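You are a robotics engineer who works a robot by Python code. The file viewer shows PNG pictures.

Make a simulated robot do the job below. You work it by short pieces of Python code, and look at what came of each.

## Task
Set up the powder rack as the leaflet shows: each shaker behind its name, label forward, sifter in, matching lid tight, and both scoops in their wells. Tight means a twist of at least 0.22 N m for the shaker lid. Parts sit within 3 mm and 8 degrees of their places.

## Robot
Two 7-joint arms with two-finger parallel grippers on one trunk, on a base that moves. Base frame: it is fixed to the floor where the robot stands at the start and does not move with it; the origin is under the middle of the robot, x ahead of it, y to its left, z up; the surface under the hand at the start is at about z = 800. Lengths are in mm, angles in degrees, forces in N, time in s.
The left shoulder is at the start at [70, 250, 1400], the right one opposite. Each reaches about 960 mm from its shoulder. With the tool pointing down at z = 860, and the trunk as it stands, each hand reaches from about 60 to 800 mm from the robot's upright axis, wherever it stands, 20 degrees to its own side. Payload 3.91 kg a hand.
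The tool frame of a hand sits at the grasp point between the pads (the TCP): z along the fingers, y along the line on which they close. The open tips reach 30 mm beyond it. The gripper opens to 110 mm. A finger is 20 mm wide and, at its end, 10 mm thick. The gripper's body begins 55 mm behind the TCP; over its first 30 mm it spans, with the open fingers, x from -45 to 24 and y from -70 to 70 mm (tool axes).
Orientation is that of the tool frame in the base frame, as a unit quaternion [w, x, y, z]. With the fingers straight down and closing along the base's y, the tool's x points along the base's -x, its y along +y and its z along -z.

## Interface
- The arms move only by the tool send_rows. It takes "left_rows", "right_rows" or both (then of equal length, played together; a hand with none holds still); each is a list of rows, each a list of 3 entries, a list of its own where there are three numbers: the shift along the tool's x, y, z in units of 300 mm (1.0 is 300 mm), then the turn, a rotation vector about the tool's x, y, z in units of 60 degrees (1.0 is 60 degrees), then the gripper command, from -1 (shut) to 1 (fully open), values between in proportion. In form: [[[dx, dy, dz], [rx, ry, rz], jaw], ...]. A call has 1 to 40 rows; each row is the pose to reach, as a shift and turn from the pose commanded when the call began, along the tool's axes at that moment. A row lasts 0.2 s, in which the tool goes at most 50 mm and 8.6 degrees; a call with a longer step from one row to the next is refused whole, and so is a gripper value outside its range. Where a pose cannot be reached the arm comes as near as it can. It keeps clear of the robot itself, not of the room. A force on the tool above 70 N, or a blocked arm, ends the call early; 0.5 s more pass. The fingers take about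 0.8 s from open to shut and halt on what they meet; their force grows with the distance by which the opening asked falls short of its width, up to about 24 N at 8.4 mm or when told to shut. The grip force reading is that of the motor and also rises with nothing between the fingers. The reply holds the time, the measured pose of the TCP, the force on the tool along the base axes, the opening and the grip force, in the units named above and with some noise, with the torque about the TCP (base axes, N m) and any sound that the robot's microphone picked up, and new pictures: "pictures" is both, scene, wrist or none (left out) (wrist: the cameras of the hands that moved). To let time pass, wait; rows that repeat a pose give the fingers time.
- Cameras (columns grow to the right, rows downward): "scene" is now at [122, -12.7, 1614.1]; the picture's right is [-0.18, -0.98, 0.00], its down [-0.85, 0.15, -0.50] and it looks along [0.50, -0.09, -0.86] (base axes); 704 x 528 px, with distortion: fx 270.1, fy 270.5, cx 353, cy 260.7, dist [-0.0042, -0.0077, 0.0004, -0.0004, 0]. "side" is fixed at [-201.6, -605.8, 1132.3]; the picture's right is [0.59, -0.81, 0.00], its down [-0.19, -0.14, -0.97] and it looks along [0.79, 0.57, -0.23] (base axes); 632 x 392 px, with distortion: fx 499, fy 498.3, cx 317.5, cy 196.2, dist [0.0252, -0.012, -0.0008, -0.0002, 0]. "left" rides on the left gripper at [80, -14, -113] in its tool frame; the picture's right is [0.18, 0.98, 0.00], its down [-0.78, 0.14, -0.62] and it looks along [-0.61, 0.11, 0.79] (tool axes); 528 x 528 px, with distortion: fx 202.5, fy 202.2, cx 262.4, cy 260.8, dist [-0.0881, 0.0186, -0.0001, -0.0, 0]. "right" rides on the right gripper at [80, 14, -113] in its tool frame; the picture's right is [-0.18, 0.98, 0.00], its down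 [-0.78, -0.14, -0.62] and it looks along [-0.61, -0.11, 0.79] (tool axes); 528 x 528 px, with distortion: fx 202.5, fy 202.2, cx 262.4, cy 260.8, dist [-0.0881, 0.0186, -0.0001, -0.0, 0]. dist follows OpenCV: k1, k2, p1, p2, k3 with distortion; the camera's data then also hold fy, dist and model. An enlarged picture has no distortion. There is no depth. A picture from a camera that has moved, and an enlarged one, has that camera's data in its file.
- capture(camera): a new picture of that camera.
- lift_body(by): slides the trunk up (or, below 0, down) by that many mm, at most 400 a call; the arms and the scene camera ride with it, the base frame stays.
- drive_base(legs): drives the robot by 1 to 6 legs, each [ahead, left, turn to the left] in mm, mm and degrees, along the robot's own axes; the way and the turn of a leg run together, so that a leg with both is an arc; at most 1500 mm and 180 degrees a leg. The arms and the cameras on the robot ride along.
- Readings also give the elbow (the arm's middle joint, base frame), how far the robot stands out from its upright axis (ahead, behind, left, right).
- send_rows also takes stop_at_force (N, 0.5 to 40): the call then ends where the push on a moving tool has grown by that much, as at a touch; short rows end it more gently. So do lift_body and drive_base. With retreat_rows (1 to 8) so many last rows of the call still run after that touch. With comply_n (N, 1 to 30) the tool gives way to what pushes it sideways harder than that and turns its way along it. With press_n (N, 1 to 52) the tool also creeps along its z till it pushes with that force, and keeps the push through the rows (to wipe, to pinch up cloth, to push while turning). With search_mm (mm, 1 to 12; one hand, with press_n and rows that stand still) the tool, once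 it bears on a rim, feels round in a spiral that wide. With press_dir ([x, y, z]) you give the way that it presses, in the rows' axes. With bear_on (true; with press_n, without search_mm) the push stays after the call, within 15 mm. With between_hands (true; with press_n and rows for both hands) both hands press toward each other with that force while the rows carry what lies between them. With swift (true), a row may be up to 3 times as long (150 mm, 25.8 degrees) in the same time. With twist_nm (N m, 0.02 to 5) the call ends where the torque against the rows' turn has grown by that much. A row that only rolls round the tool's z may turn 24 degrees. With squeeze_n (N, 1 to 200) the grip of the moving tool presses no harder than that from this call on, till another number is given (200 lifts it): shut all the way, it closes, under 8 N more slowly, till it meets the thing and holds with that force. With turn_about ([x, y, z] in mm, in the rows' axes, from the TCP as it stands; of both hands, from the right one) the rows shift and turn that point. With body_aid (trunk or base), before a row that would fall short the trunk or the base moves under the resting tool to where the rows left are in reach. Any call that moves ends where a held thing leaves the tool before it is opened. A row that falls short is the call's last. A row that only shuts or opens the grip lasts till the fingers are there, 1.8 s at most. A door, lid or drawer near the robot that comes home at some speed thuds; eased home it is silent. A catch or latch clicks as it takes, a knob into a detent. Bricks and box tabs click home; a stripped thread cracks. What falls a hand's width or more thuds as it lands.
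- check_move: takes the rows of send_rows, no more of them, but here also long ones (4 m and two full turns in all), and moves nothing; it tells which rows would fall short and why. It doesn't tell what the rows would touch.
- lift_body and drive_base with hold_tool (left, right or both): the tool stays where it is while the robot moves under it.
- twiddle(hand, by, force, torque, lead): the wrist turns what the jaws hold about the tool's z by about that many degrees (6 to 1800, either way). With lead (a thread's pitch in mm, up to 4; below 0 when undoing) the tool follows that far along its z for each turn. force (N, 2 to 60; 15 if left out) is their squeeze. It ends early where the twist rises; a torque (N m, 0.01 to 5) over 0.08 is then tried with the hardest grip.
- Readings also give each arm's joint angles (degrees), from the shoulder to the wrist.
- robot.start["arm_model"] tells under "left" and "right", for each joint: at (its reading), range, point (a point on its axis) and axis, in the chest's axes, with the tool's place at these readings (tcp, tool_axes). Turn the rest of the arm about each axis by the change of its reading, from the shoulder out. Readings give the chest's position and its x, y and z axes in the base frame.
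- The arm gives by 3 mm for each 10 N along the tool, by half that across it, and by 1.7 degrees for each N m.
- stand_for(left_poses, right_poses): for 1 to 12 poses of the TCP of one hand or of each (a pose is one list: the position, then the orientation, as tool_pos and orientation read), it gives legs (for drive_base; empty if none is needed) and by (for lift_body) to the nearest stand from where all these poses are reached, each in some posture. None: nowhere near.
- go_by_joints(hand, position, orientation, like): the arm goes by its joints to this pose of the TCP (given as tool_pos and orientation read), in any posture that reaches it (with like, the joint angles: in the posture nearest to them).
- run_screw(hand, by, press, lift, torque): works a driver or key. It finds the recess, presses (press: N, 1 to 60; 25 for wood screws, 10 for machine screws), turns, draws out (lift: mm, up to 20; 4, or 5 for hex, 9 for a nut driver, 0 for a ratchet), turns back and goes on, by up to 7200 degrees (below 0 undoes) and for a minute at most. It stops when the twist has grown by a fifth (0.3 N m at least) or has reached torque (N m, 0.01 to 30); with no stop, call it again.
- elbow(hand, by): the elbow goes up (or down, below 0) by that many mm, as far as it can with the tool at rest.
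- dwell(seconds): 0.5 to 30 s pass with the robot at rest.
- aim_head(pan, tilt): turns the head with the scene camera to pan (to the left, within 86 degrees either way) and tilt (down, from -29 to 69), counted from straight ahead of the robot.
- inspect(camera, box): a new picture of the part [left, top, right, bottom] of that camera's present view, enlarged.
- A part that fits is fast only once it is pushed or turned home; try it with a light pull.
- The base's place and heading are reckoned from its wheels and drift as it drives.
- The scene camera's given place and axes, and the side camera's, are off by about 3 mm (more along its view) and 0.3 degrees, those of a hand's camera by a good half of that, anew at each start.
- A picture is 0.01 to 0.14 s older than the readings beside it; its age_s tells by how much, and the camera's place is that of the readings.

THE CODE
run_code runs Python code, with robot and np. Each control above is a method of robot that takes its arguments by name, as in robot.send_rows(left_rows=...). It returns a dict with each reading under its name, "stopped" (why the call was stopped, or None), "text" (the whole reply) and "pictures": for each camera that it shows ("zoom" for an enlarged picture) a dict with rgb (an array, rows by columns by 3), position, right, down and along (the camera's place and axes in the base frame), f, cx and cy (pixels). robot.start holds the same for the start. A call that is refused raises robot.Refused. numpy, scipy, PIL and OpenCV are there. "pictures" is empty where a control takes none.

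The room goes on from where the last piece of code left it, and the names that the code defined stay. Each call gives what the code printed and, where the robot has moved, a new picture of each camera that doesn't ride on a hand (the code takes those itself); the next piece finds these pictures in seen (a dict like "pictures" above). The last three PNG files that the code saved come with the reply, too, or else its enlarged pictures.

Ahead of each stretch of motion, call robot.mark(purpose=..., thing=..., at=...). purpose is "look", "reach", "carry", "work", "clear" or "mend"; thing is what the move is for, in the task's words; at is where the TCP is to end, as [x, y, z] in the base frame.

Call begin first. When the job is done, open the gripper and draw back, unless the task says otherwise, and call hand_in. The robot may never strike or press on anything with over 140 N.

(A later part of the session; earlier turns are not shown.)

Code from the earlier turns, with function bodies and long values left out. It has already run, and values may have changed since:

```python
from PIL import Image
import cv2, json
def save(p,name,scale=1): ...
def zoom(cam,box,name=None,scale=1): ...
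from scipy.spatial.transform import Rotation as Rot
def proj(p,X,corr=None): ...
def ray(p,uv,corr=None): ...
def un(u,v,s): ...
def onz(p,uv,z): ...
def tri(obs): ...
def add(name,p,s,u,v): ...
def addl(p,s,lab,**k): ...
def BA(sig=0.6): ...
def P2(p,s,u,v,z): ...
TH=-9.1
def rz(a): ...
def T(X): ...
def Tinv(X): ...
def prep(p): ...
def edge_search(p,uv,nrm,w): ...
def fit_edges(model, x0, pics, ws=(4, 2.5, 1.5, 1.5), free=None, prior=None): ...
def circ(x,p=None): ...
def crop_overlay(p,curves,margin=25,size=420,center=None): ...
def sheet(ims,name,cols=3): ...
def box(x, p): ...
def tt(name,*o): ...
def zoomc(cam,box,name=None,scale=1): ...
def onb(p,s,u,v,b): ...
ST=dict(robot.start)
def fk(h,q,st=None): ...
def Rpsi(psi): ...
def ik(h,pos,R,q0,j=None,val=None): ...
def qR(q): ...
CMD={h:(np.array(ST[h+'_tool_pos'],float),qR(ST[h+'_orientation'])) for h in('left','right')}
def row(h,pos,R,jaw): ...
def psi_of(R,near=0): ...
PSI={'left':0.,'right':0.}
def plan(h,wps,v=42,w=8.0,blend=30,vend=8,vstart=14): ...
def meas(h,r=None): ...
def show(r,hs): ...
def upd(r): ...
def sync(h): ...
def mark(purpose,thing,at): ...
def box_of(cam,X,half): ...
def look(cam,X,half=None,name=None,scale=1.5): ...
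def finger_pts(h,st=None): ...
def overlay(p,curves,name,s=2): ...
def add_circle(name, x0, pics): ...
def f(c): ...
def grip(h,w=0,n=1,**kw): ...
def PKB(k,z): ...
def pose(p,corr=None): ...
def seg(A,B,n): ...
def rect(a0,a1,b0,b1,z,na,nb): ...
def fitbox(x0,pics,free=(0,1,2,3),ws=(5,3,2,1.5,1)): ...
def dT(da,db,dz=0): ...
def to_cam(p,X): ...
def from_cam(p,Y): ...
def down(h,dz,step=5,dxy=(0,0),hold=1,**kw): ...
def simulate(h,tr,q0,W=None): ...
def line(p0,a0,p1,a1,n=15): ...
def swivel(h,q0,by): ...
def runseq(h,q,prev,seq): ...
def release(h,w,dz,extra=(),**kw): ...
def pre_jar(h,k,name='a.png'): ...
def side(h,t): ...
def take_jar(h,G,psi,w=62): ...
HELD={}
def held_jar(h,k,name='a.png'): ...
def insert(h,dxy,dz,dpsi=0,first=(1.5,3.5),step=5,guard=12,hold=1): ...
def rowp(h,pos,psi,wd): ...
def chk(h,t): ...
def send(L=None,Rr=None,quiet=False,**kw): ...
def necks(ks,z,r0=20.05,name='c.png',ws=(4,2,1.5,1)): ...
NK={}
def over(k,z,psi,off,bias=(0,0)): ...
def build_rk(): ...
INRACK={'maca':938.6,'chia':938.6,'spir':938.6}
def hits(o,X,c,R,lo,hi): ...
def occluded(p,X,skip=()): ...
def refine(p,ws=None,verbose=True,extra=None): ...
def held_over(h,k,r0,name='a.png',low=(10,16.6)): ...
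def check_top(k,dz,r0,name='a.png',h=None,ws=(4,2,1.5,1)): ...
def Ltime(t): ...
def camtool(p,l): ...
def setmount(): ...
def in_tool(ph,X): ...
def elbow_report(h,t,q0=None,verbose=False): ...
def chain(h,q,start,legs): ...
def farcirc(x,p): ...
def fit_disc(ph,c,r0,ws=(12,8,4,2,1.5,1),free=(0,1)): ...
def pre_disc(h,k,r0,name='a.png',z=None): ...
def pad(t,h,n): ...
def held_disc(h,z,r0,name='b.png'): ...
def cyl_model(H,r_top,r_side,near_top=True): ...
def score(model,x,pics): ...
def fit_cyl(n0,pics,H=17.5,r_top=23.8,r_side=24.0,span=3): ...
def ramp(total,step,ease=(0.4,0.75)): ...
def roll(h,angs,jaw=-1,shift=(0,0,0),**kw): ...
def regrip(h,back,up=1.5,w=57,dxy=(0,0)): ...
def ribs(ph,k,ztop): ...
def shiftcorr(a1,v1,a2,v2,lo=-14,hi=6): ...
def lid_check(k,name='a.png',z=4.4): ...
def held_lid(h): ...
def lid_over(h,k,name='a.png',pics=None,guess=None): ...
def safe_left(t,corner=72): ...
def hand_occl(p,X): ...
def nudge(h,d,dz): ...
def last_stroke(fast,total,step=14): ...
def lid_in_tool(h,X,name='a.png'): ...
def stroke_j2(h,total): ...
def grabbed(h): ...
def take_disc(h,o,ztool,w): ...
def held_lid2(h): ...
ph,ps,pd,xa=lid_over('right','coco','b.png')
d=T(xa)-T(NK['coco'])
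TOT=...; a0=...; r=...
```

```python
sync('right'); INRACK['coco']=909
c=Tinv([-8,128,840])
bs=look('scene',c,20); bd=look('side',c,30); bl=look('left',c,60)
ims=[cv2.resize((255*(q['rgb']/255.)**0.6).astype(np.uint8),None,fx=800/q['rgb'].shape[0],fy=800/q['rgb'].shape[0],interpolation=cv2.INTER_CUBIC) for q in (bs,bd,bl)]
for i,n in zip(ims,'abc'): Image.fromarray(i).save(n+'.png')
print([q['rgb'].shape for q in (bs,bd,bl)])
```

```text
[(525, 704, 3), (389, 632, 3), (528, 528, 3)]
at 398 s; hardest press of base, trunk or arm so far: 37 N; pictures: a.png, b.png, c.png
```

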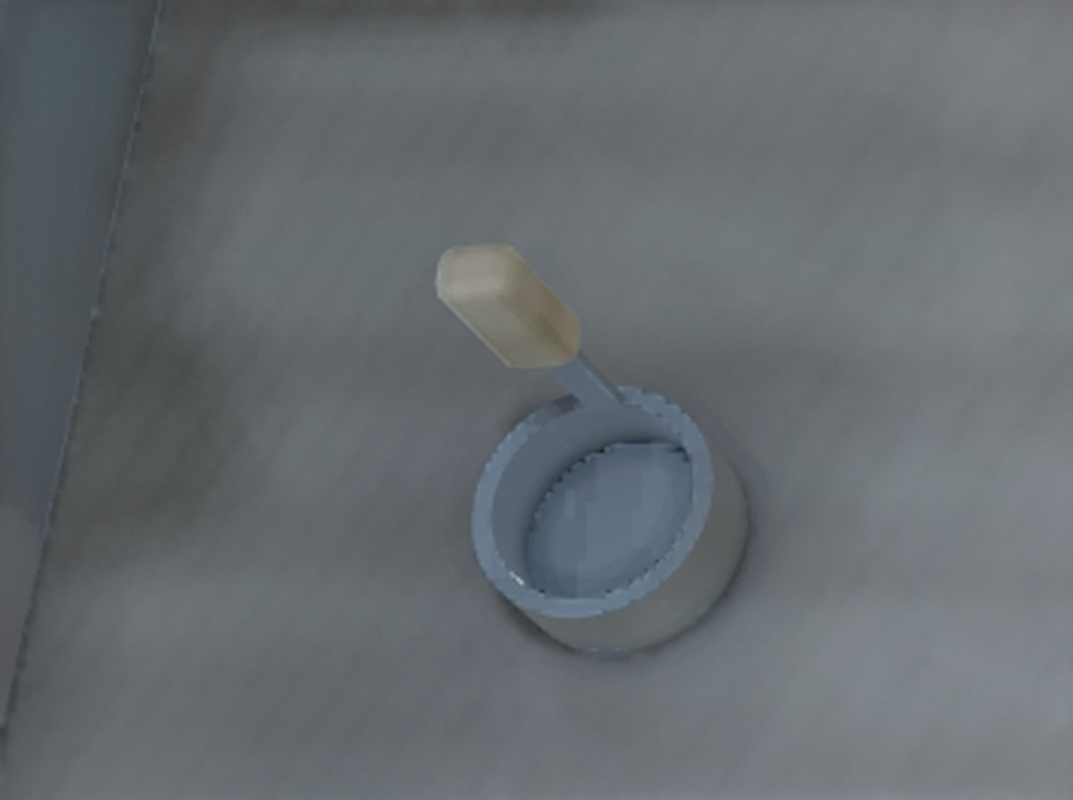

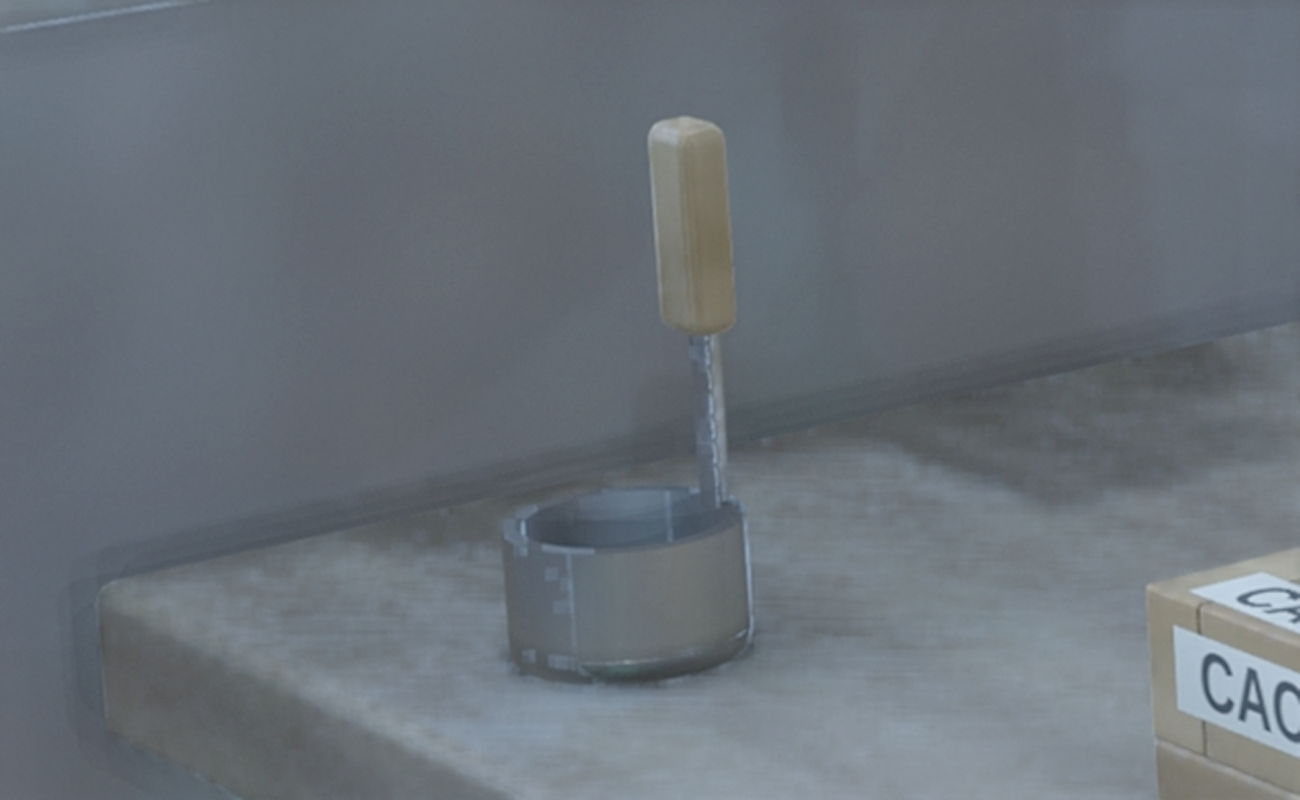

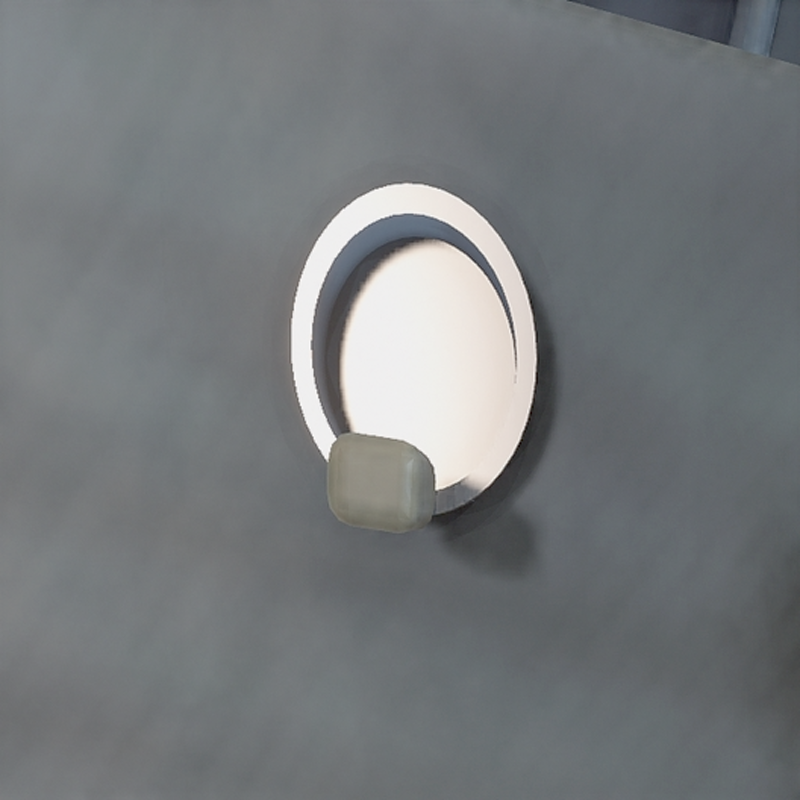

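```python
def scoop_model(occl=True,parts=('cup','handle')):
    cache={}
    def model(x,p):
        # x: cx,cy,z0,yaw(handle dir),R,Hc,d,t(radial),w(tang),z1,z2,wall
        o,_=pose(p); c=np.array(x[:3]); Rz=rz(x[3]); Rr_,Hc,d,th,wd,z1,z2,wall=x[4:12]; P=[];Tn=[]; rr=2.5
        C=cache.setdefault(id(p),{})
        a0=C.setdefault('a0',np.arctan2(x[1]-o[1],x[0]-o[0])); dist=np.hypot(x[0]-o[0],x[1]-o[1]); far=C.setdefault('far',dist>Rr_*2)
        def arc(lo,hi,r,z,n):
            an=a0+np.radians(np.linspace(lo,hi,n)); cs,s=np.cos(an),np.sin(an); P.append(np.stack([x[0]+r*cs,x[1]+r*s,x[2]+z+0*cs],1)); Tn.append(np.stack([-s,cs,0*cs],1))
        if 'cup' in parts:
            arc(-180,175,Rr_,Hc,72); arc(-180,170,Rr_-wall,Hc,36)
            if far:
                arc(115,245,Rr_-0.5,0.6,24); da=np.pi/2+np.arcsin(Rr_/dist)
                for s_ in (-1,1):
                    an=a0+s_*da; zz=np.linspace(3,Hc-1,12)+x[2]; P.append(np.stack([x[0]+Rr_*np.cos(an)+0*zz,x[1]+Rr_*np.sin(an)+0*zz,zz],1)); Tn.append(np.tile([0,0,1.],(12,1)))
        ncup=sum(len(q) for q in P)
        hc=c+Rz@[d,0,(z1+z2)/2]; hs=np.array([th/2-rr,wd/2-rr,(z2-z1)/2-rr]); l=Rz.T@(o-hc)
        if 'handle' in parts:
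            vis=C.setdefault('vis',{(ax,sg):sg*l[ax]>hs[ax] for ax in range(3) for sg in (-1,1)})
            for e in range(3):
                u,v=[k for k in range(3) if k!=e]
                for su in (-1,1):
                    for sv in (-1,1):
                        if vis[(u,su)]!=vis[(v,sv)]:
                            n=22 if e==2 else 8; q=np.zeros((n,3)); q[:,e]=np.linspace(-1,1,n)*hs[e]*(0.92 if e==2 else 0.8); q[:,u]=su*hs[u]; q[:,v]=sv*hs[v]
                            ed=np.eye(3)[e]; nn=np.cross(ed,q.mean(0)-l); nn/=np.linalg.norm(nn); out=np.zeros(3); out[u]=su; out[v]=sv; nn*=np.sign(nn@out)
                            P.append((q+rr*nn)@Rz.T+hc); Tn.append(np.tile(Rz@ed,(n,1)))
        P=np.concatenate(P); Tn=np.concatenate(Tn)
        if 'keep' not in C:
            k=np.ones(len(P),bool)
            k[:ncup]&=~hits(o,P[:ncup],c,Rz,[d-th/2-1,-wd/2-1,z1-1],[d+th/2+1,wd/2+1,z2+1])&~hits(o,P[:ncup],c,Rz,[d-3,-4,Hc-2],[d+3,4,z1])
            if occl: k&=~occl(p,P) if callable(occl) else ~fing_occl(p,P)
            C['keep']=k
        return P[C['keep']],Tn[C['keep']]
    return model
def fing_occl(p,X):
    o,_=pose(p); m=np.zeros(len(X),bool)
    for h in ('left','right'):
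        c,R=meas(h); w=ST[h+'_width']/2
        m|=hits(o,X,c,R,[-12,w-0.5,-55],[12,w+12,31])|hits(o,X,c,R,[-12,w,-55],[12,w+18,8])|hits(o,X,c,R,[-12,-w-12,-55],[12,-w+.5,31])|hits(o,X,c,R,[-12,-w-18,-55],[12,-w,8])|hits(o,X,c,R,[-27,-62,-105],[27,62,-52])
        if p['cam']!=h: m|=hits(o,X,c,R,[-48,-22,-125],[0,22,-52])|hits(o,X,c,R,[70,-32,-140],[110,32,-92])|hits(o,X,c,R,[0,-20,-150],[90,20,-115])|hits(o,X,c,R,[-42,-42,-220],[42,42,-100])
    for k,zt in INRACK.items(): m|=hits(o,X,PKB(k,zt),rz(TH),[-24,-24,-96],[24,24,1])
    m|=hits(o,X,Tinv([0,0,0]),rz(TH),[84,-291,800],[167,0,870])|hits(o,X,Tinv([0,0,0]),rz(TH),[0,-291,800],[84,0,836])
    return m
top=tt('handle top',(bs,800/525,474,268),(bd,800/389,686,124))
cup=tt('cup rim',(bs,800/525,593,501),(bd,800/389,623,522))
yaw=np.degrees(np.arctan2(top[1]-cup[1],top[0]-cup[0])); d=np.hypot(*(top-cup)[:2]); print(yaw,d)
x0=[cup[0],cup[1],800.7,yaw,18.5,cup[2]-800.7,d,9,12,52,top[2]-800.7,3]
model=scoop_model(); xs,m=fit_edges(model,x0,[bs,bd],ws=(6,4,3,2,1.5),free=[0,1,3,4,5,6,7,8,9,10,11]); print(xs,m,T(xs[:3]),xs[3]-TH)
ml=scoop_model(); xl,m=fit_edges(ml,xs,[bl],ws=(14,8,4,2,1.5),free=[0,1,3]); xl2,m2=fit_edges(ml,xl,[bl],ws=(2,1.5,1),free=[0,1,3,4,6,7,8,11]); print(xl,m,xl2,m2)
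sheet([crop_overlay(bs,[model(xs,bs)[0]],25,620),crop_overlay(bd,[model(xs,bd)[0]],25,620),crop_overlay(bl,[ml(xl2,bl)[0]],25,620)],'a.png')
```

```text
handle top [458.4  247.42 885.31] T [  0.5  128.29 885.31] [0.1 0.1]
cup rim [442.44 249.33 822.44] T [-15.56 127.64 822.44] [0. 0.]
-6.817145640641059 16.074909545751815
[442.4  249.31 800.7   -5.73  18.9   22.23  15.94   8.56  11.73  50.42  85.13   3.01] 0.30839696909801484 [-15.6  127.62 800.7 ] 3.369864914859085
[441.98 248.5  800.7   -5.48  18.9   22.23  15.94   8.56  11.73  50.42  85.13   3.01] 0.40419570706779534 [441.97 248.47 800.7   -5.42  18.99  22.23  16.11   8.87  11.6   50.42  85.13   3.09] 0.17207824504259325
at 398 s; hardest press of base, trunk or arm so far: 37 N; pictures: a.png
```

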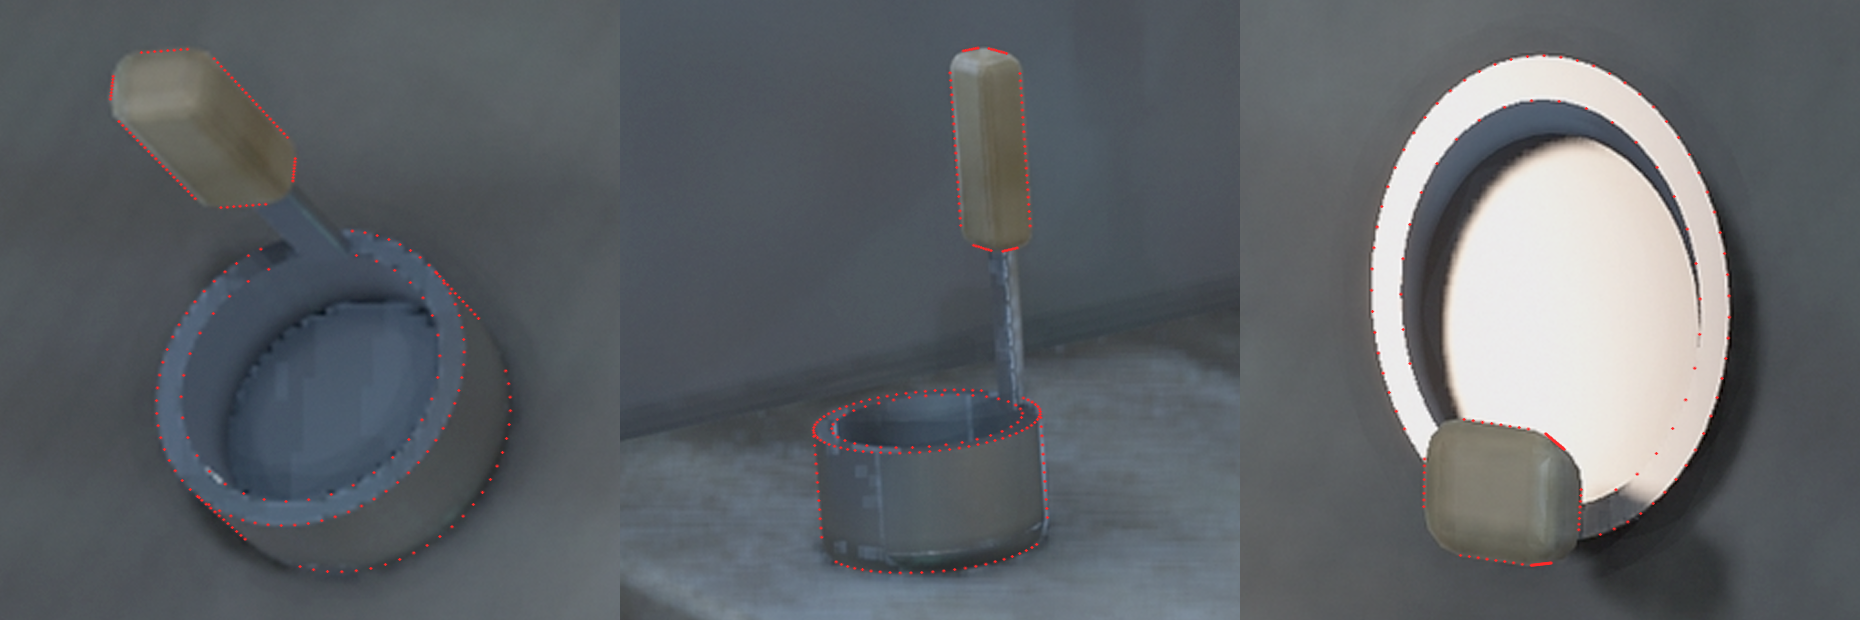

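```python
BIG=np.array([442.4,249.3,800.7,-5.5,18.97,22.1,16.0,8.9,11.7,50.3,85.1,3.05])
def quat(psi):
    q=Rot.from_matrix(Rpsi(psi)).as_quat(); return [float(q[3]),float(q[0]),float(q[1]),float(q[2])]
pw=Tinv([125.65,-275.05,942])
for psi in (-99.1,-9.1):
    r=robot.stand_for(left_poses=[[*map(float,pw),*quat(psi)],[*map(float,pw+[0,0,45]),*quat(psi)]]); print(psi,r['text'])
q0=np.array([38.,-14,-61,58,26,-89,-41]); q0=simulate('left',[(pw,-99.1,0)]*3,q0)[-1][0]
for by in (-40,0,40,80,120,160,200):
    q2=swivel('left',q0,by); print(by,q2.round(0),T(fk('left',q2)[2][3]).round(0))
c=Tinv([204,-257,840])
ss=look('scene',c,20,'a.png'); sd=look('side',c,30,'b.png'); sr=look('right',c,60,'c.png')
```

```text
-99.1 legs: []
by: -300.0
-9.1 legs: []
by: -300.0
-40 [ 28. -22. -39.  58.   2. -92. -55.] [-177.  -62. 1136.]
0 [ 38. -14. -61.  58.  26. -89. -41.] [-125.   -4. 1156.]
40 [ 48. -10. -79.  58.  46. -82. -32.] [ -80.   27. 1196.]
80 [ 56. -10. -94.  58.  60. -75. -27.] [ -49.   35. 1236.]
120 [  64.  -11. -106.   58.   73.  -68.  -23.] [ -27.   30. 1276.]
160 [  71.  -14. -118.   58.   85.  -60.  -22.] [ -12.   16. 1316.]
200 [  77.  -18. -131.   58.  100.  -52.  -22.] [  -4.  -10. 1356.]
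at 398 s; hardest press of base, trunk or arm so far: 37 N; pictures: scene, side, a.png, b.png, c.png
```

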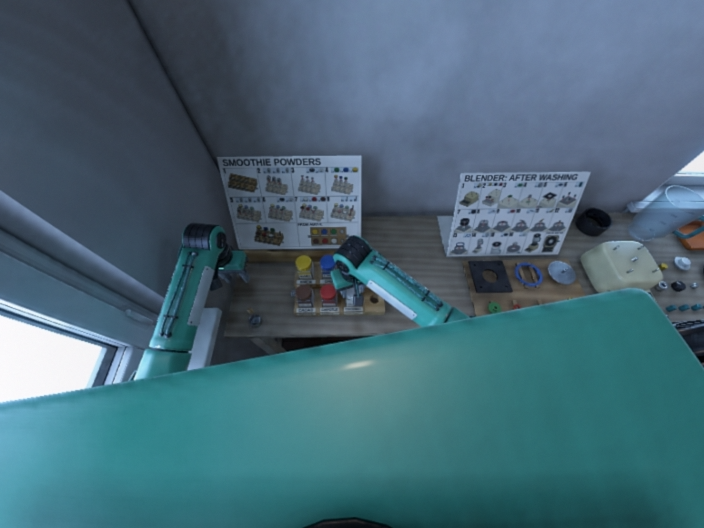

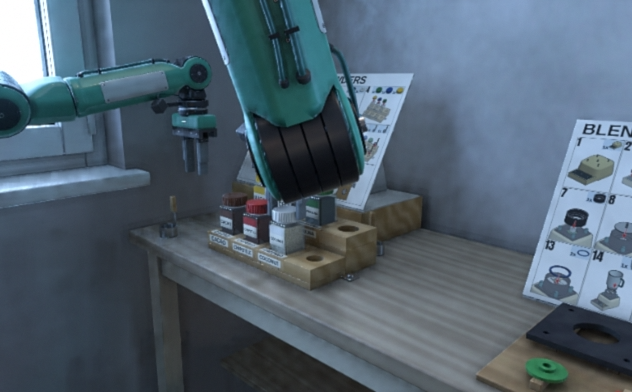

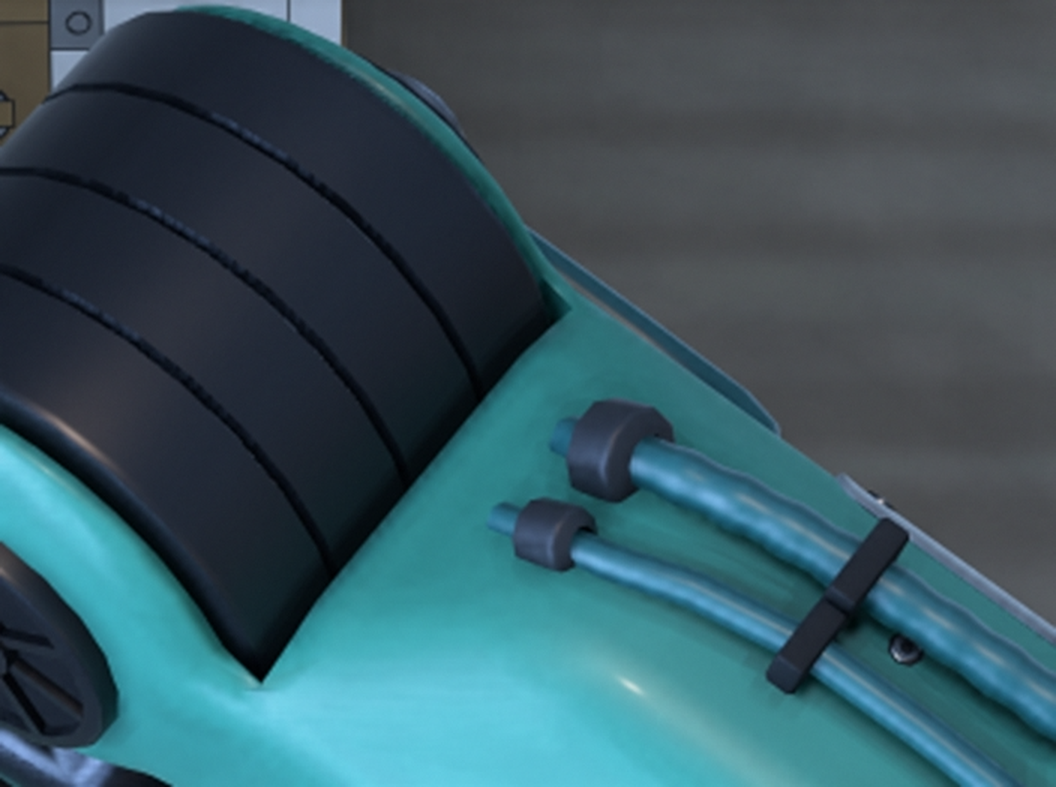

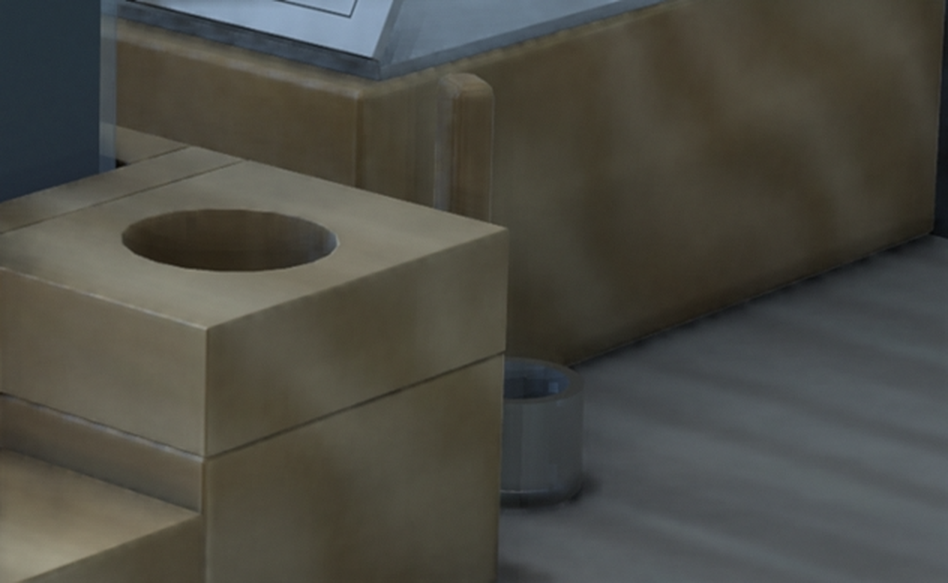

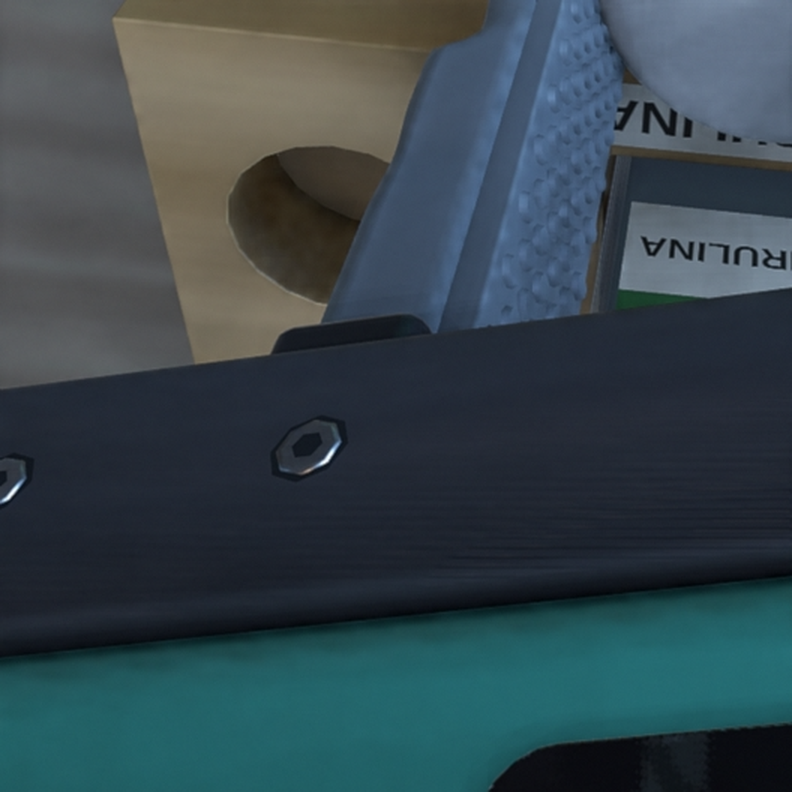

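```python
qL=np.array(ST['left_joint angles'])
for S in (140,180,220):
    print('step',S)
    legs=[('to scoop',[([0.4,128.6,945],-5.5),([0.4,128.6,893],-5.5)]),('lift',[([0.4,128.6,915],-5.5),([-10,128.6,935],-5.5)]),
    ('carry',[([-10,-170+S,985],-65),([20,-260+S,1020],-85),([125.65,-275+S,1020],-99.1),([125.65,-275+S,970],-99.1)]),('in',[([125.65,-275+S,939],-99.1)])]
    chain('left',qL,(CMD['left'][0],PSI['left']),legs)
qR_=np.array(ST['right_joint angles'])
chain('right',qR_,(CMD['right'][0],PSI['right']),[('to small',[([43,-188,965],8.5),([50,-275,965],15),([195,-262,960],31),([201,-253,940],31)]),('down',[([201,-253,893],31)]),
 ('carry',[([201,-253,925],31),([205,-320,960],60),([100,-345,965],120),([41.65,-270.5,960],171),([41.65,-270.5,936],171)]),('in',[([41.65,-270.5,905],171)]),('out',[([41.65,-270.5,955],171),([20,-420,960],171)])])
# small scoop from the side camera, with the cup's rough place from before
cs=Tinv([207,-260,800.7]); x0=np.array([cs[0],cs[1],800.7,TH+130,14.5,22,11.5,8.9,11.7,50.3,85.1,3.05])
md=scoop_model(); Image.fromarray(crop_overlay(sd,[md(x0,sd)[0]],40,800)).save('a.png')
```

```text
step 140
   to scoop {'maxb': 200, 'minz': 1070, 'j6': -102, 'j7': (9, 14), 'j2': 17, 'corner': 87, 'end': array([-365.,  186., 1070.]), 'q': array([  3.,  17., -17.,  98.,  17., -95.,  13.])}
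   lift {'maxb': 192, 'minz': 1070, 'j6': -101, 'j7': (14, 15), 'j2': 17, 'corner': 118, 'end': array([-371.,  192., 1071.]), 'q': array([   2.,   18.,  -16.,  105.,   18., -101.,   15.])}
   carry {'maxb': 198, 'minz': 1072, 'j6': -111, 'j7': (-47, 13), 'j2': 3, 'corner': 126, 'end': array([-151.,  110., 1130.]), 'q': array([ 35.,   3., -54.,  78.,  29., -97., -47.])}
   in {'maxb': 109, 'minz': 1126, 'j6': -96, 'j7': (-48, -47), 'j2': 2, 'corner': 184, 'end': array([-156.,  106., 1126.]), 'q': array([ 34.,   2., -55.,  74.,  28., -93., -48.])}
step 180
   to scoop {'maxb': 200, 'minz': 1070, 'j6': -102, 'j7': (9, 14), 'j2': 17, 'corner': 87, 'end': array([-365.,  186., 1070.]), 'q': array([  3.,  17., -17.,  98.,  17., -95.,  13.])}
   lift {'maxb': 192, 'minz': 1070, 'j6': -101, 'j7': (14, 15), 'j2': 17, 'corner': 118, 'end': array([-371.,  192., 1071.]), 'q': array([   2.,   18.,  -16.,  105.,   18., -101.,   15.])}
   carry {'maxb': 214, 'minz': 1072, 'j6': -110, 'j7': (-49, 13), 'j2': 7, 'corner': 124, 'end': array([-160.,  139., 1128.]), 'q': array([ 34.,   7., -52.,  81.,  30., -98., -49.])}
   in {'maxb': 137, 'minz': 1123, 'j6': -96, 'j7': (-50, -50), 'j2': 6, 'corner': 168, 'end': array([-165.,  134., 1123.]), 'q': array([ 33.,   6., -53.,  77.,  29., -94., -50.])}
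step 220
   to scoop {'maxb': 200, 'minz': 1070, 'j6': -102, 'j7': (9, 14), 'j2': 17, 'corner': 87, 'end': array([-365.,  186., 1070.]), 'q': array([  3.,  17., -17.,  98.,  17., -95.,  13.])}
   lift {'maxb': 192, 'minz': 1070, 'j6': -101, 'j7': (14, 15), 'j2': 17, 'corner': 118, 'end': array([-371.,  192., 1071.]), 'q': array([   2.,   18.,  -16.,  105.,   18., -101.,   15.])}
   carry {'maxb': 235, 'minz': 1072, 'j6': -109, 'j7': (-52, 13), 'j2': 11, 'corner': 122, 'end': array([-170.,  166., 1128.]), 'q': array([ 33.,  11., -50.,  84.,  32., -98., -52.])}
   in {'maxb': 164, 'minz': 1123, 'j6': -96, 'j7': (-53, -52), 'j2': 10, 'corner': 152, 'end': array([-175.,  161., 1123.]), 'q': array([ 32.,  10., -51.,  80.,  31., -94., -53.])}
   to small {'maxb': -474, 'minz': 1074, 'j6': -104, 'j7': (2, 35), 'j2': 12, 'corner': 341, 'end': array([ -81., -493., 1128.]), 'q': array([ 31.,  17., -40.,  78.,  31., -93.,   2.])}
   down {'maxb': -483, 'minz': 1123, 'j6': -91, 'j7': (0, 1), 'j2': 15, 'corner': 544, 'end': array([ -87., -483., 1123.]), 'q': array([ 30.,  15., -41.,  71.,  30., -87.,   0.])}
   carry {'maxb': -489, 'minz': 1125, 'j6': -92, 'j7': (-108, 0), 'j2': 16, 'corner': 256, 'end': array([ -84., -615., 1179.]), 'q': array([  33.,   37.,  -71.,  105.,   43.,  -84., -108.])}
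   in {'maxb': -609, 'minz': 1171, 'j6': -83, 'j7': (-109, -108), 'j2': 35, 'corner': 260, 'end': array([ -90., -609., 1171.]), 'q': array([  32.,   35.,  -72.,  101.,   42.,  -81., -109.])}
   out {'maxb': -612, 'minz': 1175, 'j6': -85, 'j7': (-115, -108), 'j2': 36, 'corner': 257, 'end': array([-142., -734., 1261.]), 'q': array([  28.,   59.,  -67.,  116.,   49.,  -75., -115.])}
at 398 s; hardest press of base, trunk or arm so far: 37 N; pictures: a.png
```

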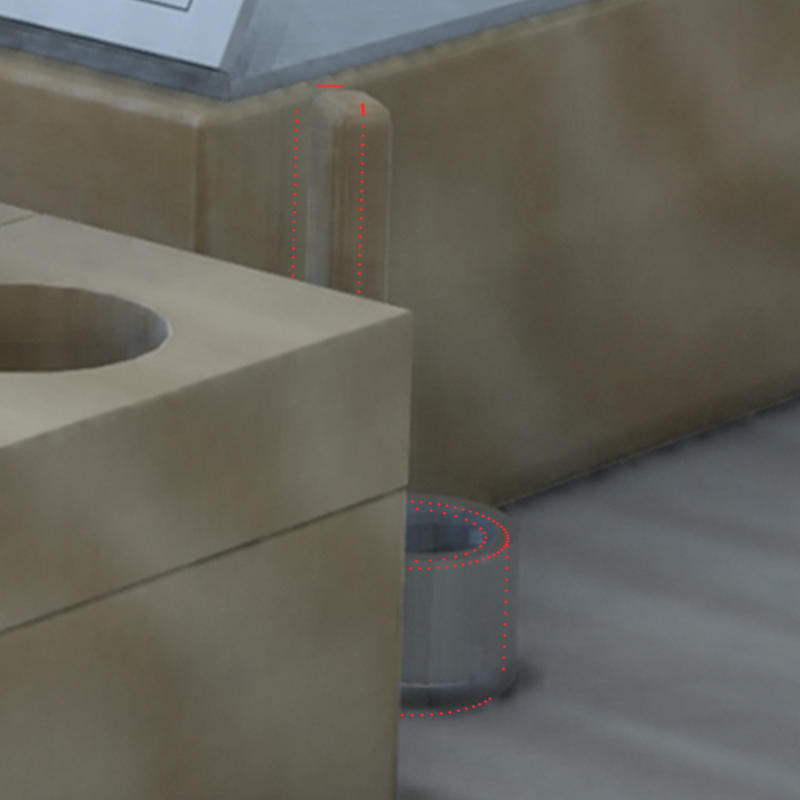

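```python
import os,glob
fs=sorted(glob.glob('*.png')); print(len(fs),fs[:5],fs[-12:], os.getcwd())
cands={}
for k,v in list(globals().items()):
    if isinstance(v,dict) and 'rgb' in v and 'position' in v:
        try:
            uv=proj(v,np.array([Tinv([205,-257,840])]))[0]; H_,W_=v['rgb'].shape[:2]
            if 10<uv[0]<W_-10 and 10<uv[1]<H_-10: print(k,v.get('cam'),round(v['f']),uv.round(0),np.round(v['position'])); cands[k]=v
        except Exception as e: pass
for f in fs[-3:]:
    print(f,Image.open(f).info)
```

```text
3 ['a.png', 'b.png', 'c.png'] ['a.png', 'b.png', 'c.png'] /workdir/runs/start0
Z3 scene 703 [408. 218.] [ 122.  -13. 1614.]
SR1 scene 1575 [110. 308.] [ 122.  -13. 1614.]
SR2 scene 1575 [11. 16.] [ 122.  -13. 1614.]
DR side 1178 [139.  94.] [-202. -606. 1132.]
DM side 1388 [532. 138.] [-202. -606. 1132.]
L0 left 202 [ 51. 170.] [ 474.  152. 1158.]
R0 right 202 [313. 185.] [ 462. -240. 1240.]
SM scene 1728 [555.  57.] [ 122.  -13. 1614.]
LM left 355 [104. 353.] [ 474.  152. 1158.]
RM right 384 [ 63. 420.] [ 462. -240. 1240.]
RR2 right 559 [442. 251.] [ 462. -240. 1240.]
S0 scene 270 [371. 255.] [ 121.  -14. 1664.]
D0 side 499 [375. 235.] [-202. -606. 1132.]
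S1 scene 270 [372. 248.] [ 122.  -13. 1614.]
ps scene 1613 [462.  40.] [ 120.  -10. 1667.]
B4 left 449 [332. 448.] [ 540.   69. 1078.]
B5 scene 1613 [621. 196.] [ 122.  -13. 1614.]
ph right 377 [297. 438.] [ 389.  -19. 1041.]
ss scene 3541 [358. 272.] [ 121.  -11. 1667.]
sd side 3236 [323. 200.] [-202. -606. 1132.]
sr right 846 [278. 262.] [ 370.  -70. 1037.]
a.png {}
b.png {}
c.png {}
at 398 s; hardest press of base, trunk or arm so far: 37 N; pictures: none, as the robot has not moved
```

```python
cs=Tinv([210,-259,800.7]); x0=np.array([cs[0],cs[1],800.7,TH+155,14.5,22,11.5,8.9,11.7,50.3,85.1,3.05])
md=scoop_model(occl=False)
pics=[cands[k] for k in ('SR1','SM','RR2','B5')]
sheet([crop_overlay(q,[md(x0,q)[0][::3]],25,500) for q in pics],'a.png',4)
```

```text
at 398 s; hardest press of base, trunk or arm so far: 37 N; pictures: a.png
```

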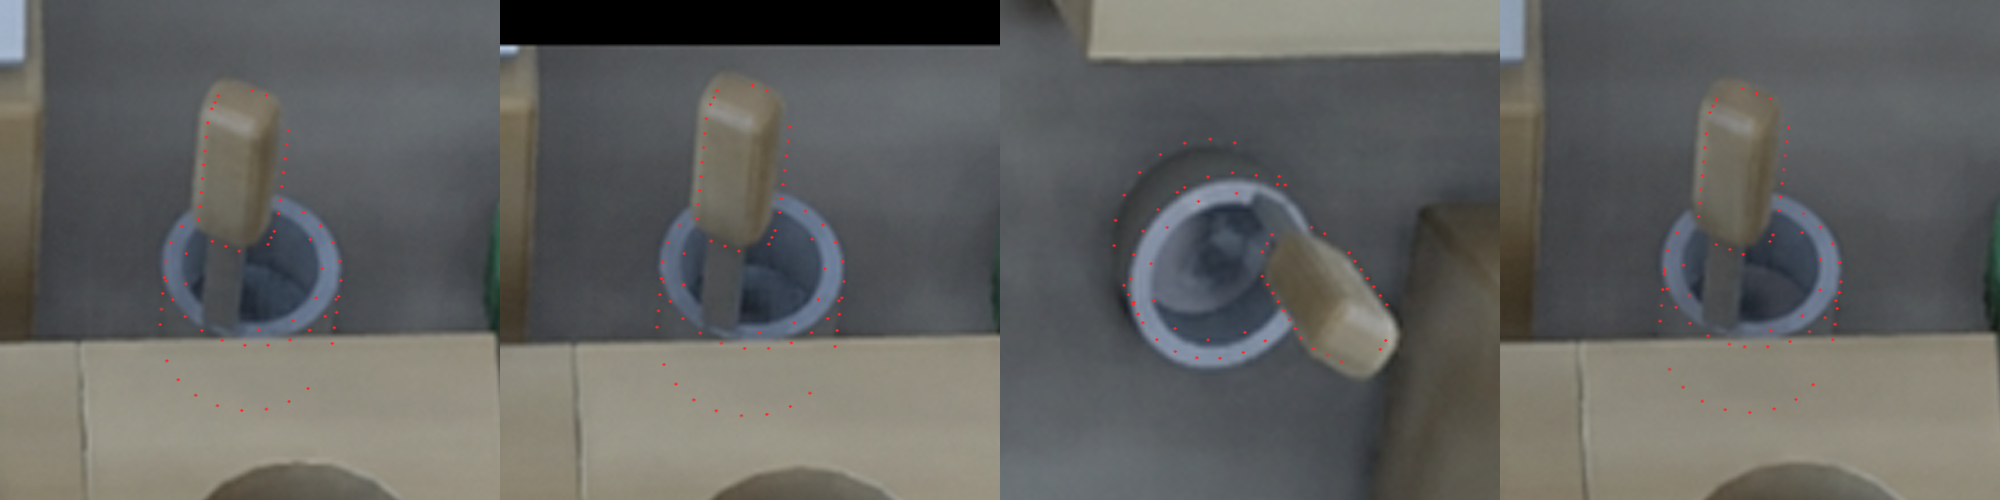

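```python
def rack_occl(p,X):
    o,_=pose(p); return hits(o,X,Tinv([0,0,0]),rz(TH),[84,-292,800],[168.5,0,871.5])
md=scoop_model(occl=rack_occl); pics=[cands['SR1'],cands['B5'],sd]
xs2,m=fit_edges(md,x0,pics,ws=(6,4,3,2,1.5),free=[0,1,3,4,5,6,11]); print(xs2,m,T(xs2[:3]),xs2[3]-TH)
md2=scoop_model(occl=rack_occl); xr,m=fit_edges(md2,xs2,[cands['RR2']],ws=(6,4,3,2,1.5),free=[0,1,3,4,6]); print(xr,m,xr[3]-TH)
sheet([crop_overlay(q,[md(xs2,q)[0][::2]],25,500) for q in pics]+[crop_overlay(cands['RR2'],[md2(xr,cands['RR2'])[0][::2]],25,500)],'a.png',4)
SMALL=xs2.copy()
def handle_of(x): return np.array(x[:3])+rz(x[3])@[x[6],0,x[10]]
hs=handle_of(SMALL); hb=handle_of(BIG); print(T(hs),T(hb))
AR=SMALL[3]+90-180; AL=BIG[3]
tR=release('right',57,40,extra=[(Tinv([50,-280,964]),22,44),(np.r_[hs[:2],962]+dT(-8,-8),AR,34),(np.r_[hs[:2],930],AR,32)],blend=[8,45,20])
print(len(tR),[(T(p).round(0).tolist(),round(a),round(w)) for p,a,w in tR]); chk('right',tR); elbow_report('right',tR,verbose=True)
tL=plan('left',[(np.r_[hb[:2],950],AL,34),(np.r_[hb[:2],930],AL,32)],blend=18,v=25)
print(len(tL),[(T(p).round(0).tolist(),round(a),round(w)) for p,a,w in tL]); print(safe_left(tL)); chk('left',tL)
```

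```text
[ 605.5  -168.15  800.7   141.71   14.52   21.74   11.79    8.9    11.7    50.3    85.1     3.16] 0.26448573344580806 [ 211.48 -258.79  800.7 ] 150.81440476631448
[ 605.3  -168.14  800.7   141.75   14.62   21.74   11.55    8.9    11.7    50.3    85.1     3.16] 0.20369155384187704 150.84809943948642
[ 201.18 -253.04  885.8 ] [  0.37 128.61 885.8 ]
13 [([43.0, -187.0, 924.0], 8, 57), ([43.0, -187.0, 924.0], 8, 57), ([43.0, -187.0, 939.0], 8, 57), ([44.0, -191.0, 963.0], 9, 56), ([46.0, -227.0, 964.0], 14, 51), ([56.0, -263.0, 964.0], 21, 46), ([82.0, -275.0, 964.0], 28, 42), ([117.0, -271.0, 963.0], 36, 39), ([150.0, -267.0, 963.0], 43, 37), ([176.0, -263.0, 962.0], 48, 35), ([194.0, -259.0, 952.0], 51, 33), ([199.0, -255.0, 938.0], 52, 33), ([201.0, -253.0, 930.0], 52, 32)]
check right every row is in reach
right {'maxb': -474, 'minz': 1073, 'j6': -105, 'j7': (-16, 35), 'j2': 12, 'corner': 341, 'end': array([ -70., -504., 1139.]), 'q': array([ 33.,  19., -45.,  77.,  35., -90., -16.])}
6 [([67.0, 155.0, 950.0], -9, 42), ([47.0, 147.0, 950.0], -8, 40), ([27.0, 139.0, 950.0], -7, 37), ([9.0, 132.0, 948.0], -6, 35), ([1.0, 129.0, 938.0], -6, 33), ([0.0, 129.0, 930.0], -6, 32)]
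left {'maxb': 201, 'minz': 1071, 'j6': -103, 'j7': (9, 14), 'j2': 18, 'corner': 86, 'end': array([-362.,  191., 1071.]), 'q': array([   3.,   18.,  -17.,  103.,   18., -101.,   14.])}
True
check left every row is in reach
at 398 s; hardest press of base, trunk or arm so far: 37 N; pictures: scene, side, a.png
```

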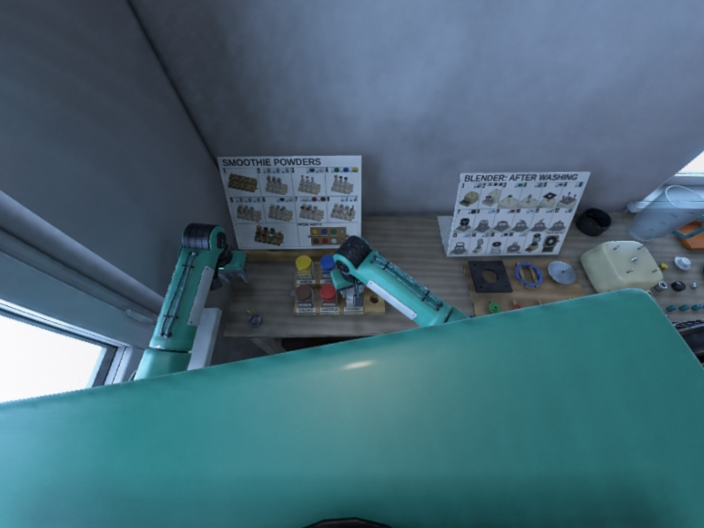

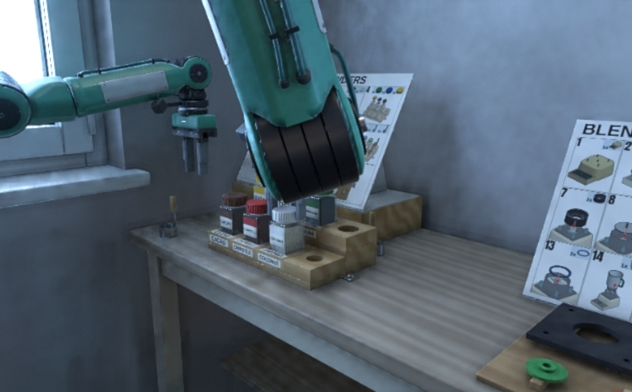

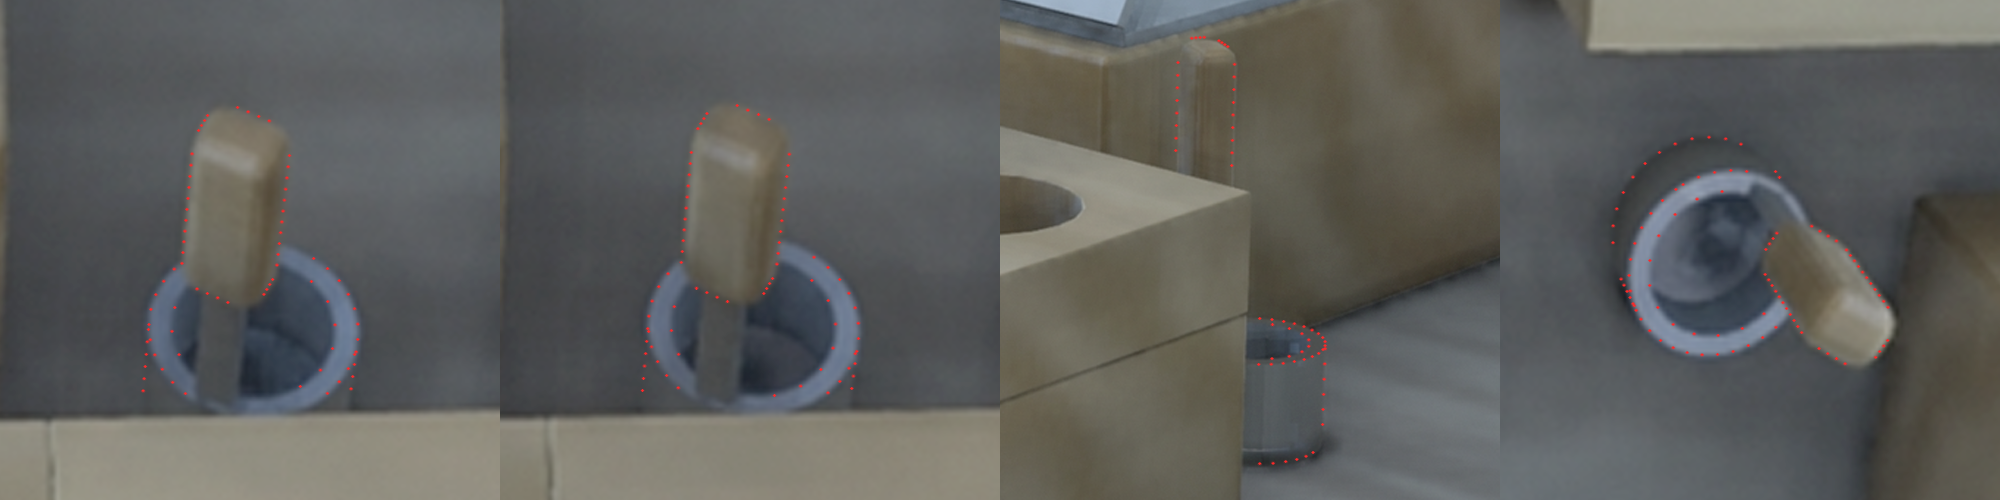

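```python
tL=pad(tL,'left',len(tR)); assert safe_left(tL)
mark('reach','small scoop',np.r_[hs[:2],893])
r=send(L=tL,Rr=tR); assert not r['stopped']
def scoop_in_tool(h,X0,half=75,ws=(12,8,4,2,1.5,1),free=(0,1,3)):
    ph=look(h,np.array(X0[:3])+[0,0,45],half); md=scoop_model()
    x,m=fit_edges(md,X0,[ph],ws=ws[:3],free=list(free)); md=scoop_model(); x,m=fit_edges(md,x,[ph],ws=ws[2:],free=list(free))
    ht=in_tool(ph,handle_of(x)); cu=in_tool(ph,x[:3])
    print(h,'fit',x[:4],round(m,2),'handle top in tool',ht,'cup bottom in tool',cu,'dir in tool',np.degrees(np.arctan2((ht-cu)[1],(ht-cu)[0])).round(1))
    return ph,x,ht,cu,crop_overlay(ph,[md(x,ph)[0][::2]],60,800)
SMALL[4:7]=[14.52,22,11.55]
phR,xR,htR,cuR,i1=scoop_in_tool('right',SMALL); phL,xL,htL,cuL,i2=scoop_in_tool('left',BIG)
sheet([i1,i2],'a.png',2)
lid_check('coco','b.png')
```

```text
left {'maxb': 202, 'minz': 1071, 'j6': -103, 'j7': (8, 14), 'j2': 17, 'corner': 81, 'end': array([-362.,  191., 1071.]), 'q': array([   3.,   18.,  -17.,  103.,   18., -101.,   14.])}
left pos [460.2 248.9 930.2] T [  2.04 130.03 930.2 ] err [1.87 1.13 0.2 ] rot err [-0.01 -0.11 -0.34] psi -5.5 w 32.0 grip 0.1 F [-0.5, -0.3, -0.3] M [0.01, 0.0, -0.02]
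   q [2.9, 17.8, -16.6, 103.5, 18.1, -100.4, 14.1] elbowT [-363.83  191.13 1069.6 ]
right pos [ 595.8 -162.4  930.2] T [ 200.98 -254.65  930.2 ] err [-0.45 -1.56  0.2 ] rot err [0.16 0.2  0.08] psi 51.7 w 32.1 grip 0.0 F [0.4, 0.5, 0.1] M [0.02, -0.02, 0.0]
   q [32.2, 19.3, -44.9, 77.8, 35.2, -90.3, -16.2] elbowT [ -73.38 -508.13 1136.7 ]
t 401.3 stopped: None {"left joints allow a turn about the tool's z of": [220.0, -100.0], "right joints allow a turn about the tool's z of": [190.0, -170.0], 'hardest press of base, trunk or arm so far': '37 N', 'stops so far': 3} [4.8, 0.1, 1452.4] [0.4, -3.0, -0.0]
right fit [ 605.57 -167.41  800.7   141.96] 0.36 handle top in tool [-2.33  0.1  44.81] cup bottom in tool [ -2.42 -11.79 129.86] dir in tool 89.6
left fit [441.7  250.3  800.7   -5.39] 0.32 handle top in tool [ 1.04  0.63 43.39] cup bottom in tool [ 17.26   0.33 128.45] dir in tool 178.9
coco lid top - pocket centre [0.25 0.5  4.41] 0.35
at 401 s; hardest press of base, trunk or arm so far: 37 N; pictures: scene, side, a.png, b.png
```

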